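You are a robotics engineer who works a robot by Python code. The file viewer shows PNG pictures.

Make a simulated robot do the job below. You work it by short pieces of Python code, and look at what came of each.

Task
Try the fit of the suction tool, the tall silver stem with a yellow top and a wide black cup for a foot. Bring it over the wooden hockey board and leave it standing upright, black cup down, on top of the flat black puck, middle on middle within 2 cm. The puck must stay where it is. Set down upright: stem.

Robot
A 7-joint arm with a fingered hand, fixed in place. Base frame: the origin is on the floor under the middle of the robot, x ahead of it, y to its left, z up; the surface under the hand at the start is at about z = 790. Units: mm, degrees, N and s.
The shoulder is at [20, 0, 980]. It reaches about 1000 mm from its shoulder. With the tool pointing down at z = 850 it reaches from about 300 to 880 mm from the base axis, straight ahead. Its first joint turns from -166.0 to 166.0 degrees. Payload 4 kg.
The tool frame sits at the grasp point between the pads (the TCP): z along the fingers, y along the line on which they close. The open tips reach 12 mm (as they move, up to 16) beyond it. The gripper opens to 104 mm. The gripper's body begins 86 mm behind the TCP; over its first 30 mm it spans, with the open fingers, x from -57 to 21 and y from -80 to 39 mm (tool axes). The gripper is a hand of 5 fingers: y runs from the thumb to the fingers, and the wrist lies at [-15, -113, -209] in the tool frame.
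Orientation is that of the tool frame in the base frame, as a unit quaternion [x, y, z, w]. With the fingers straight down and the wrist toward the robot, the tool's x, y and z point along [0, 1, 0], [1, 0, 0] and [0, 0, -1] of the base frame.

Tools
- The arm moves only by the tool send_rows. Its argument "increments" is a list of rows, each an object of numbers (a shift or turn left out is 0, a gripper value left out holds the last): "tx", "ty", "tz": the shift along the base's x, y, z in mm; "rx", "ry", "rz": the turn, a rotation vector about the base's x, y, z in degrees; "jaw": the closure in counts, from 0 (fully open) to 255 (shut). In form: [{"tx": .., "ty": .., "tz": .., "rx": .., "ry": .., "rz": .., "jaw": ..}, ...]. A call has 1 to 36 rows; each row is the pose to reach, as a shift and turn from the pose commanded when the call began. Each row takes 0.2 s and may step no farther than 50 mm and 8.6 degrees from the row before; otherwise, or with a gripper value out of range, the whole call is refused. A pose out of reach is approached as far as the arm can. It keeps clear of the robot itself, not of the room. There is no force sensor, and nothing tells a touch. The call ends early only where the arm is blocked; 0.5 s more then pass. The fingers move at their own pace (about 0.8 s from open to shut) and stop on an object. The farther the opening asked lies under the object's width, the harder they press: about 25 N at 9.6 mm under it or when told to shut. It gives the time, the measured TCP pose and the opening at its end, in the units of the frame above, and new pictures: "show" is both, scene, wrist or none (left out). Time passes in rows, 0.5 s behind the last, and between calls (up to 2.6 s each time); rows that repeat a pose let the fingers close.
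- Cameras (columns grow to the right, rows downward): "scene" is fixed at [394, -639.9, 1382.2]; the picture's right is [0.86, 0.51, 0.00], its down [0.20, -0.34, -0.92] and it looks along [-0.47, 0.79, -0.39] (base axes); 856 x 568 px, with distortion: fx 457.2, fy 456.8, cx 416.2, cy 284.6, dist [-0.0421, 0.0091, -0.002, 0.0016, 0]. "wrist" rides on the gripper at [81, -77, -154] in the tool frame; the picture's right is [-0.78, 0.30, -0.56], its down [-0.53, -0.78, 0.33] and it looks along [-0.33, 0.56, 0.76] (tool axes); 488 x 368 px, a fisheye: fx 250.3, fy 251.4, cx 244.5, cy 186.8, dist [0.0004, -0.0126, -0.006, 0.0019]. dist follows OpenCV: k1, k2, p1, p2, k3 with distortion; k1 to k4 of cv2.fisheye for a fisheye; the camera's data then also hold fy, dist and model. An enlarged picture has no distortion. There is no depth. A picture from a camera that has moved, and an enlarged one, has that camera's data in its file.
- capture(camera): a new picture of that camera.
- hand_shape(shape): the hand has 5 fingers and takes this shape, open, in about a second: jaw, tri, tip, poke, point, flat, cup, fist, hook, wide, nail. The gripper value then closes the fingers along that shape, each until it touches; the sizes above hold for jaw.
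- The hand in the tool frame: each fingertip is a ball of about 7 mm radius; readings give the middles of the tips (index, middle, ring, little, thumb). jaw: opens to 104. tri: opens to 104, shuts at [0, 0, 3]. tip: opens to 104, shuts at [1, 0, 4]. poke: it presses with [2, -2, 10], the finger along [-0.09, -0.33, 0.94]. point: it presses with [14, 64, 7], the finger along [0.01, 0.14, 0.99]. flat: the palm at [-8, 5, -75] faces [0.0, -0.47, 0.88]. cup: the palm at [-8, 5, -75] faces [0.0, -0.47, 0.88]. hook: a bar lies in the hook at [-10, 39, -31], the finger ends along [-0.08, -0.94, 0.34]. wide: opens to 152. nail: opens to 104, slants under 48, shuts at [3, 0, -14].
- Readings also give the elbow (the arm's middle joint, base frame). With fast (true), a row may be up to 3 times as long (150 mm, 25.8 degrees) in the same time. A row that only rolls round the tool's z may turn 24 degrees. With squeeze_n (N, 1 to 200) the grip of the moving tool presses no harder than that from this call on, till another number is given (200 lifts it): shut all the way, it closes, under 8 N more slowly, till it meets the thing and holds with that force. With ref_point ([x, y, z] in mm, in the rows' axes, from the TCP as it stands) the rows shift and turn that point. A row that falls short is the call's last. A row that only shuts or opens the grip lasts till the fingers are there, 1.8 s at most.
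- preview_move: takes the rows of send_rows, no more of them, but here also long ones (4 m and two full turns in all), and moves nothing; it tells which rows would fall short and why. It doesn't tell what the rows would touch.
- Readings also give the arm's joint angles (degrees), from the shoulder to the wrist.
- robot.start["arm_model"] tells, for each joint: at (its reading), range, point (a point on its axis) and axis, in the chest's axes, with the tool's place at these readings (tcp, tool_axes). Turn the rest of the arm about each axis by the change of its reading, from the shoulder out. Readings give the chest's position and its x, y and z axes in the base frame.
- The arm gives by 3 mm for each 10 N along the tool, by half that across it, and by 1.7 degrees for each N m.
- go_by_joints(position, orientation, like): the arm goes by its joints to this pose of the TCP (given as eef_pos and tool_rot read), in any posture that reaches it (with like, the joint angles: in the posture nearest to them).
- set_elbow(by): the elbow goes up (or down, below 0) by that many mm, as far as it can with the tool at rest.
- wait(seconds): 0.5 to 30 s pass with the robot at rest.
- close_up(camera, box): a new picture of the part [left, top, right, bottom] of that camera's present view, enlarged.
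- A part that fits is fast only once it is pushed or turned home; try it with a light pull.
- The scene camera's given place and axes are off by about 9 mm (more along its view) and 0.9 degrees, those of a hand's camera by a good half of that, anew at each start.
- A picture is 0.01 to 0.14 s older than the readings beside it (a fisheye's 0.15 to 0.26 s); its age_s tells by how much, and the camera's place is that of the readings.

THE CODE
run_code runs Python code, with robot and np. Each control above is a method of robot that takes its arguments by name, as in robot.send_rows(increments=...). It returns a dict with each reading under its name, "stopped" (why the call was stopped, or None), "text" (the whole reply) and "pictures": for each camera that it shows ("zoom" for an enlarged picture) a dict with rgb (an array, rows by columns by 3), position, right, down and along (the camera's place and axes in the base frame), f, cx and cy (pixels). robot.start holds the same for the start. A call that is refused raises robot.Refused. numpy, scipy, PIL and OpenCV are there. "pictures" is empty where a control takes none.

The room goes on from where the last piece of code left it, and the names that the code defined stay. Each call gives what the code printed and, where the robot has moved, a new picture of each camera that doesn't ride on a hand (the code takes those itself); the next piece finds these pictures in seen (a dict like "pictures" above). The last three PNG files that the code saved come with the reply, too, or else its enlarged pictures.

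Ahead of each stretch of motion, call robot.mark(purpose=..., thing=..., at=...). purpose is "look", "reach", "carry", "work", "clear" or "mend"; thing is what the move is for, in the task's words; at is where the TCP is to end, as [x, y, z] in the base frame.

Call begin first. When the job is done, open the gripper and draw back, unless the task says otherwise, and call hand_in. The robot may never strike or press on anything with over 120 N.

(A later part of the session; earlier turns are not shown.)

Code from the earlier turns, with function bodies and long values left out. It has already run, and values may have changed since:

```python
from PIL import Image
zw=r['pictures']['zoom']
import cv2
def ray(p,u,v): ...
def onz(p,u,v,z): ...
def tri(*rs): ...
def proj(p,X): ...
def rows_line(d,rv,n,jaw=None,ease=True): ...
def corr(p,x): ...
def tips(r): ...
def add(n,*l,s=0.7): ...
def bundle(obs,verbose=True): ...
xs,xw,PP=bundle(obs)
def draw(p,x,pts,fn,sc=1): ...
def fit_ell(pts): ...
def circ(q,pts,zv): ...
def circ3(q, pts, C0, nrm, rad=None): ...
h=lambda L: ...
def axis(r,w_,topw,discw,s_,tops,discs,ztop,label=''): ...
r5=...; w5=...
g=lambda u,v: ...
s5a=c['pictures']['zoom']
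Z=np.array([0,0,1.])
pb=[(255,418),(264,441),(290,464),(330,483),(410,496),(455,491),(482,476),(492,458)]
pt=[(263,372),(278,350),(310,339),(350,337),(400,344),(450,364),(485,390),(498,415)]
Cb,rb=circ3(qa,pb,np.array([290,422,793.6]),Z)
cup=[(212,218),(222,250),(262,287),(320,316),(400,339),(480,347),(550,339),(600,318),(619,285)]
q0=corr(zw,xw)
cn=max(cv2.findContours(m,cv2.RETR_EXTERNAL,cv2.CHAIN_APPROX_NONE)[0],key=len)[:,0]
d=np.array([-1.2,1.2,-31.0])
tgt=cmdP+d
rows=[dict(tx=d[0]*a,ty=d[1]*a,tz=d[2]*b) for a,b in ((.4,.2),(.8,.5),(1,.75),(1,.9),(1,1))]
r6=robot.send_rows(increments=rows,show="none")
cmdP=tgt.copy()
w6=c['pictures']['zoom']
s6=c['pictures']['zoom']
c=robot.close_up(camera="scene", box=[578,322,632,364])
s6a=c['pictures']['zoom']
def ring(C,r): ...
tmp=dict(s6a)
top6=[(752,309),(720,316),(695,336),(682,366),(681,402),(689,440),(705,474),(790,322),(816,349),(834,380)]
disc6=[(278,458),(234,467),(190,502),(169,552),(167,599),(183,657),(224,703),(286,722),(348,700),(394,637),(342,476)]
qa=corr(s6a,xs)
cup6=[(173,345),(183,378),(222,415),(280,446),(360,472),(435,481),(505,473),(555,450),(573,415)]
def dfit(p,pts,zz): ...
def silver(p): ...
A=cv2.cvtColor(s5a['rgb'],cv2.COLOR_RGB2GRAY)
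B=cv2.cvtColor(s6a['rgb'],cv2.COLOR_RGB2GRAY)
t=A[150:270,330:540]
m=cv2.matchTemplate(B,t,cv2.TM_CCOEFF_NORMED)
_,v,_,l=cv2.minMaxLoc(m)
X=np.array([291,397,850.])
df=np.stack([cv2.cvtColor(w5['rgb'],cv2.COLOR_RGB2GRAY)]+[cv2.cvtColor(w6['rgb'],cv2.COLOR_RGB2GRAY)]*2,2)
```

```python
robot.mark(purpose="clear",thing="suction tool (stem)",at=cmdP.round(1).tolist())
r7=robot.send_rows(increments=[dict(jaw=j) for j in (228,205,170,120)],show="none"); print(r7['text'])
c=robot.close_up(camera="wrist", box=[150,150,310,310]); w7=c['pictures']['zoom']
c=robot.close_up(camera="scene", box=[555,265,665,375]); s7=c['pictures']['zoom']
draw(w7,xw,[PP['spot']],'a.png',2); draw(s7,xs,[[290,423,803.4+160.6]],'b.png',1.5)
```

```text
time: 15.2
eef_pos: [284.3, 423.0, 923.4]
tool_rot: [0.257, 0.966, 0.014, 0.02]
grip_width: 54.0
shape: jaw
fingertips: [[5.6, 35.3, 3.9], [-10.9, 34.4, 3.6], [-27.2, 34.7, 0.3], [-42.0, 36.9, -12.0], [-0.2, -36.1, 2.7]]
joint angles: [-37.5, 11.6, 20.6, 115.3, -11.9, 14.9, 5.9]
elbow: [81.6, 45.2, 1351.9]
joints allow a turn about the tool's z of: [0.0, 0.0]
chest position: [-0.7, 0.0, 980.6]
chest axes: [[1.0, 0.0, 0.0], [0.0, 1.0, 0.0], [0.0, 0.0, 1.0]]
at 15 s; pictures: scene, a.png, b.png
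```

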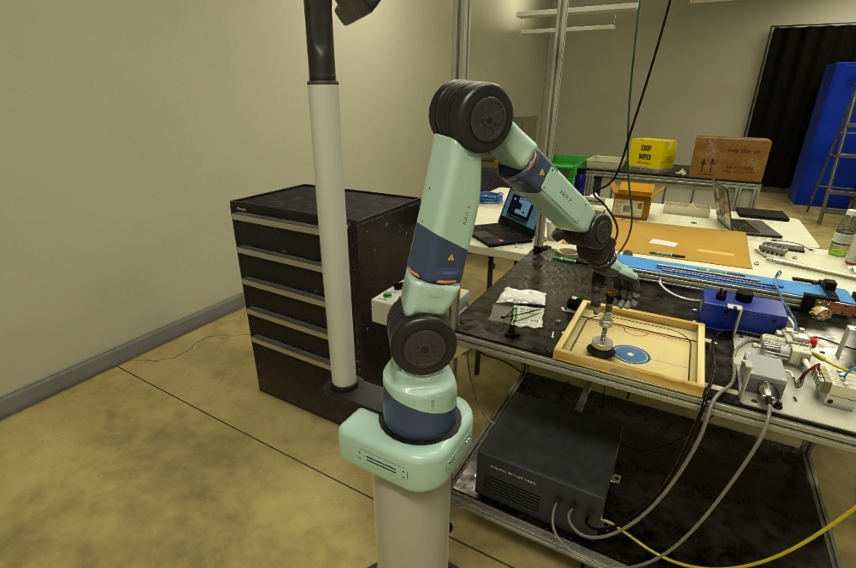

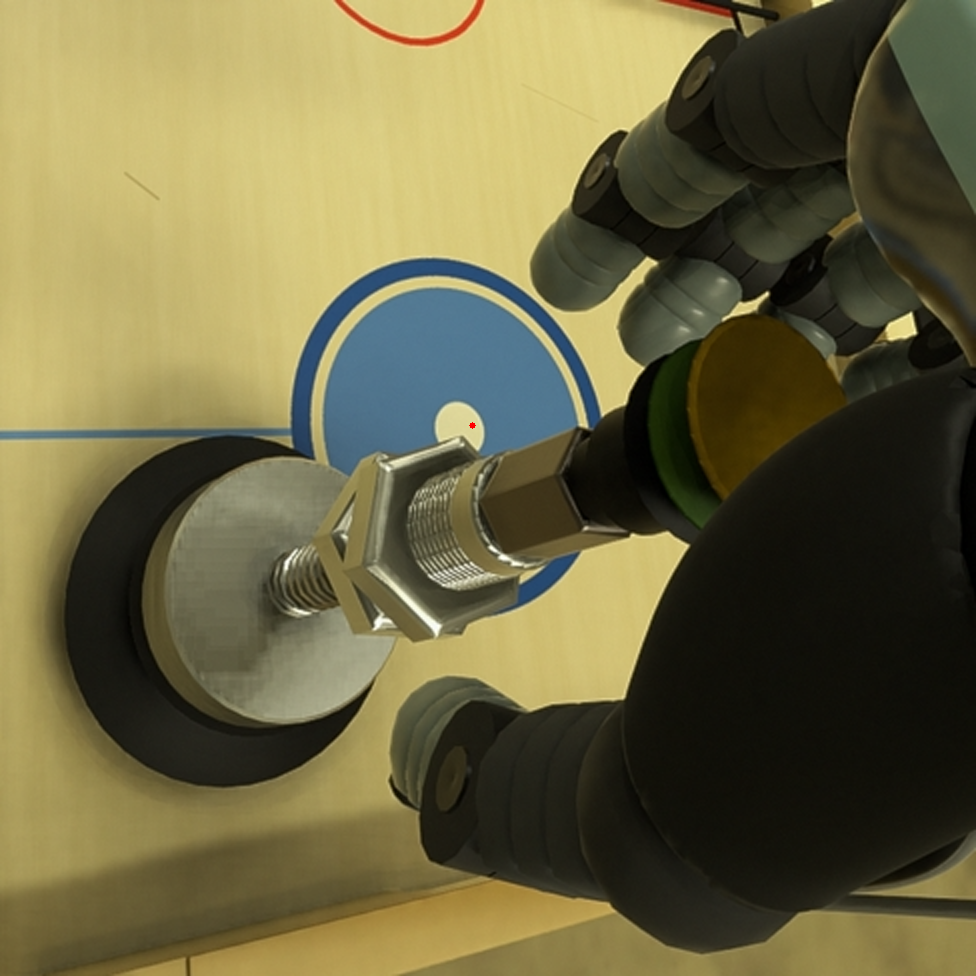

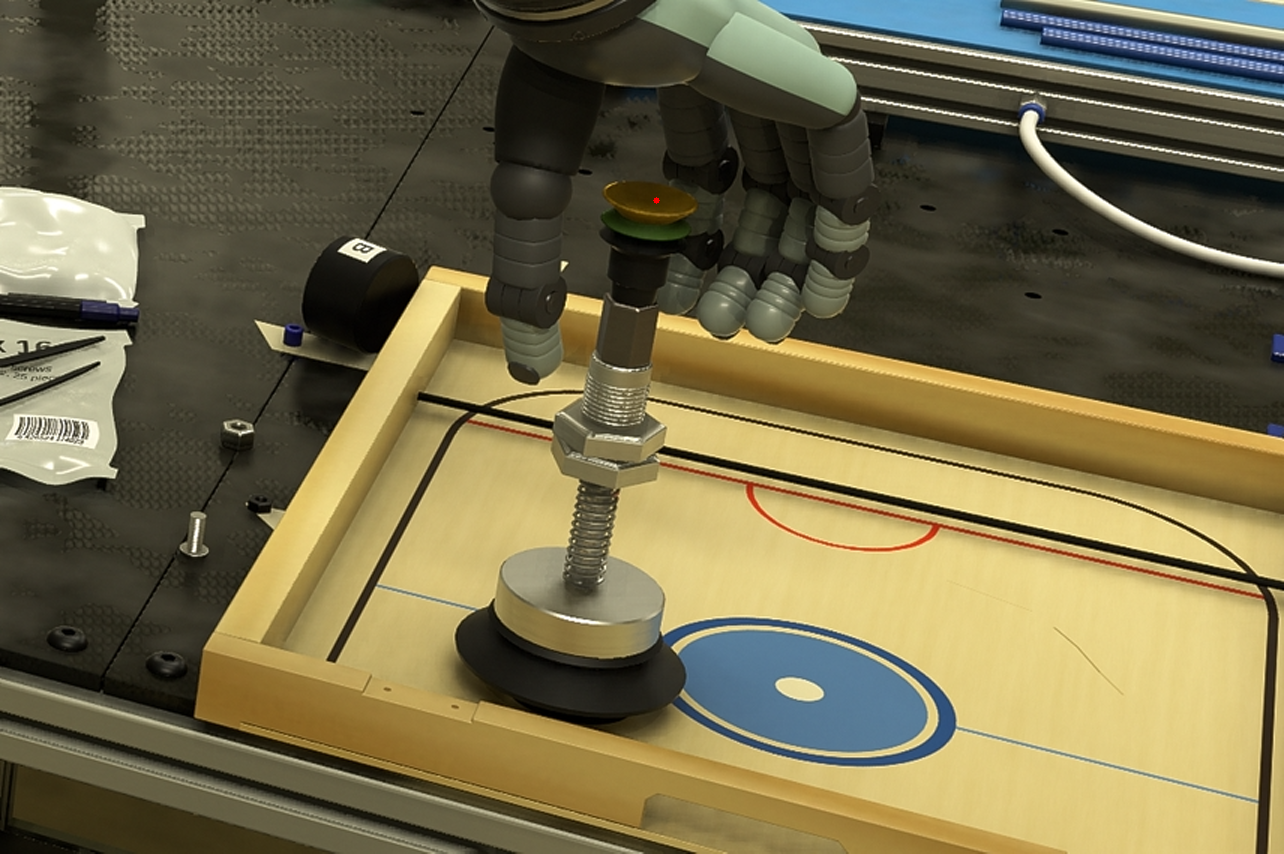

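```python
tgt=cmdP+[0,0,160]
rows=[dict(tz=t,jaw=j) for t,j in ((10,90),(30,55),(60,20),(95,0),(128,0),(151,0),(160,0))]
p=robot.preview_move(increments=rows); print(p['text'])
if p['text'].startswith('every row'):
    robot.mark(purpose="clear",thing="suction tool (stem)",at=tgt.round(1).tolist())
    r8=robot.send_rows(increments=rows,show="none"); print(r8['text']); cmdP=tgt.copy()
    c=robot.close_up(camera="wrist", box=[110,180,270,340]); w8=c['pictures']['zoom']
    c=robot.close_up(camera="scene", box=[470,230,720,400]); s8=c['pictures']['zoom']
    c=robot.close_up(camera="scene", box=[578,322,632,364]); s8a=c['pictures']['zoom']
    draw(w8,xw,[[290,423,964.5]],'a.png',2); draw(s8,xs,[],'b.png',1.5)
    tmp=dict(s8a); tmp['rgb']=(255*(s8a['rgb']/255.)**0.5).astype('uint8'); draw(tmp,xs,[X for X in ring([290,423.7,793.6],20.2) if X[1]<412],'c.png')
```

```text
every row is in reach
fingertips at the last pose, as now bent (base frame): [[297.0, 456.0, 1081.0], [311.0, 447.0, 1081.0], [325.0, 440.0, 1086.0], [339.0, 434.0, 1098.0], [267.0, 392.0, 1079.0]]
time: 17.2
eef_pos: [284.5, 423.8, 1083.4]
tool_rot: [0.257, 0.966, 0.014, 0.02]
grip_width: 96.1
shape: jaw
fingertips: [[5.6, 53.7, 3.6], [-11.3, 58.2, 4.3], [-26.7, 59.4, -0.4], [-43.9, 56.5, -19.3], [0.3, -59.5, 1.0]]
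joint angles: [-31.3, 0.9, 25.1, 100.0, 1.0, 40.1, -5.0]
elbow: [21.3, 3.4, 1361.9]
joints allow a turn about the tool's z of: [130.0, -130.0]
chest position: [-0.7, 0.0, 980.6]
chest axes: [[1.0, 0.0, 0.0], [0.0, 1.0, 0.0], [0.0, 0.0, 1.0]]
at 18 s; pictures: scene, a.png, b.png, c.png
```

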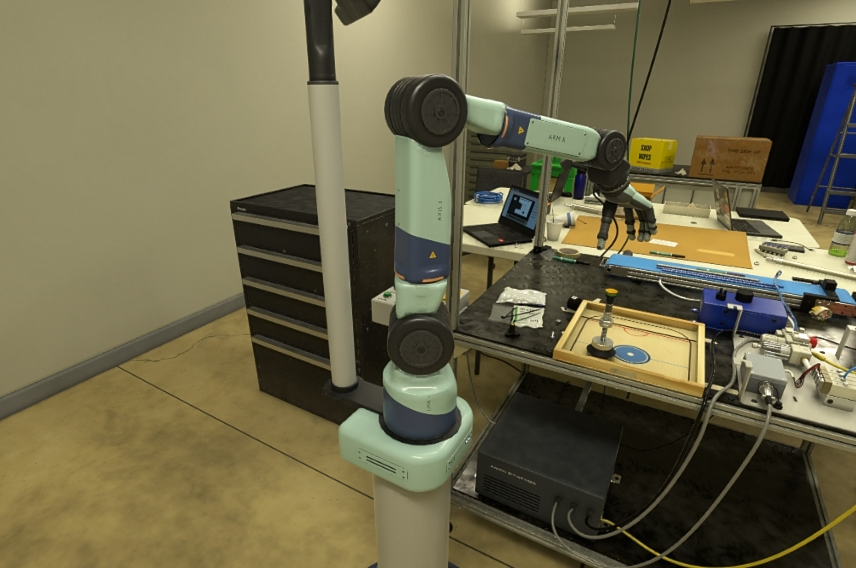

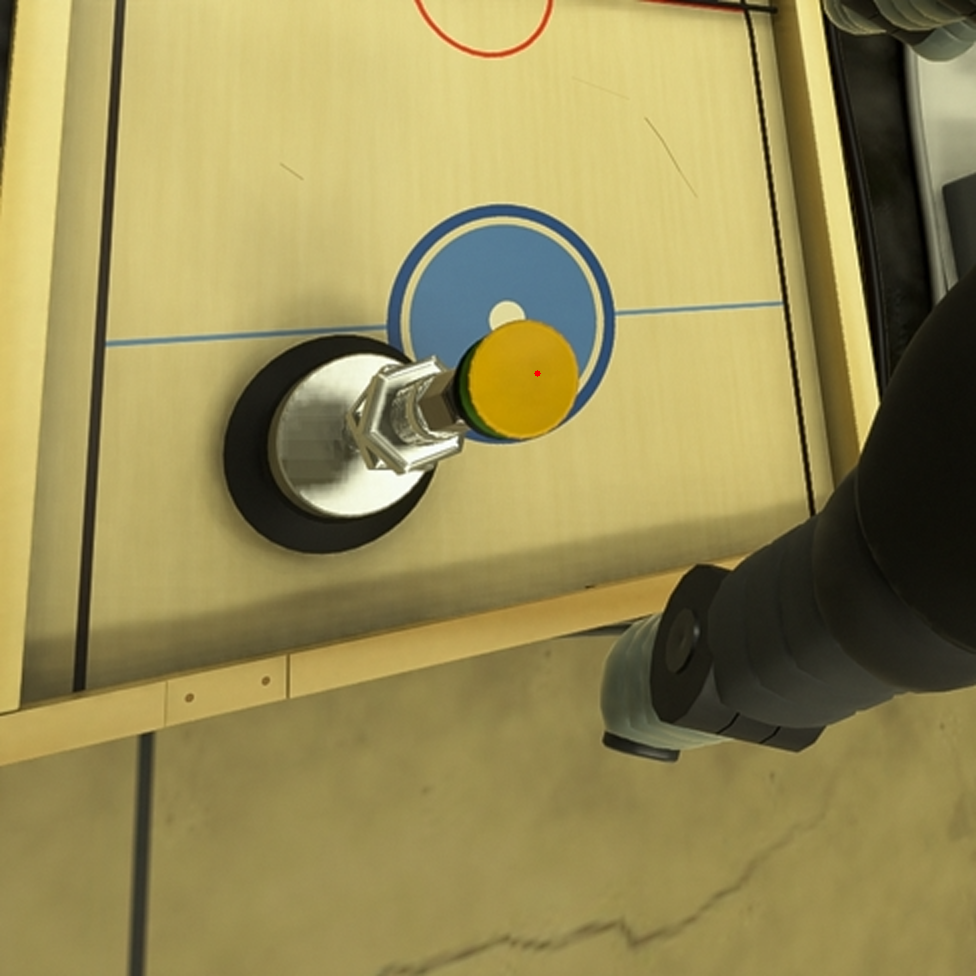

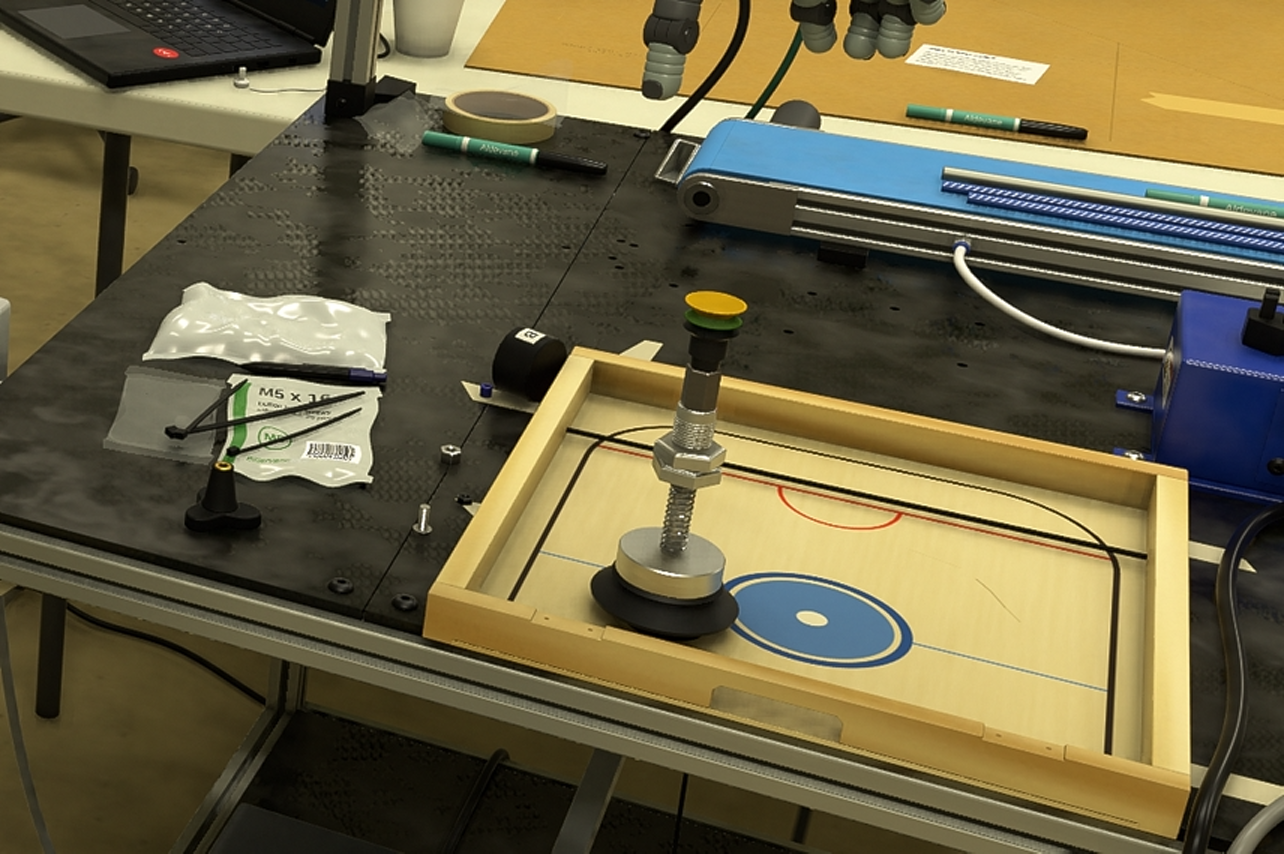

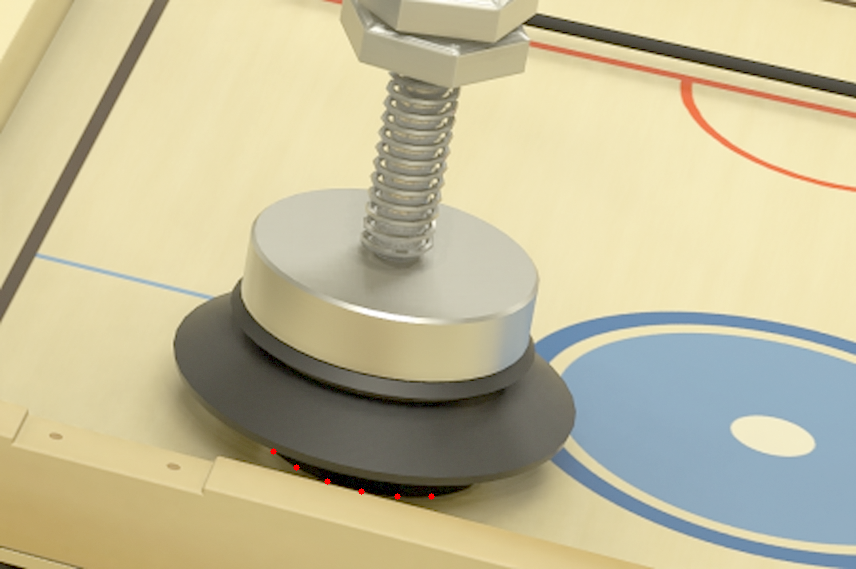

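Request:
hand_in()

```text
Handed in.
```

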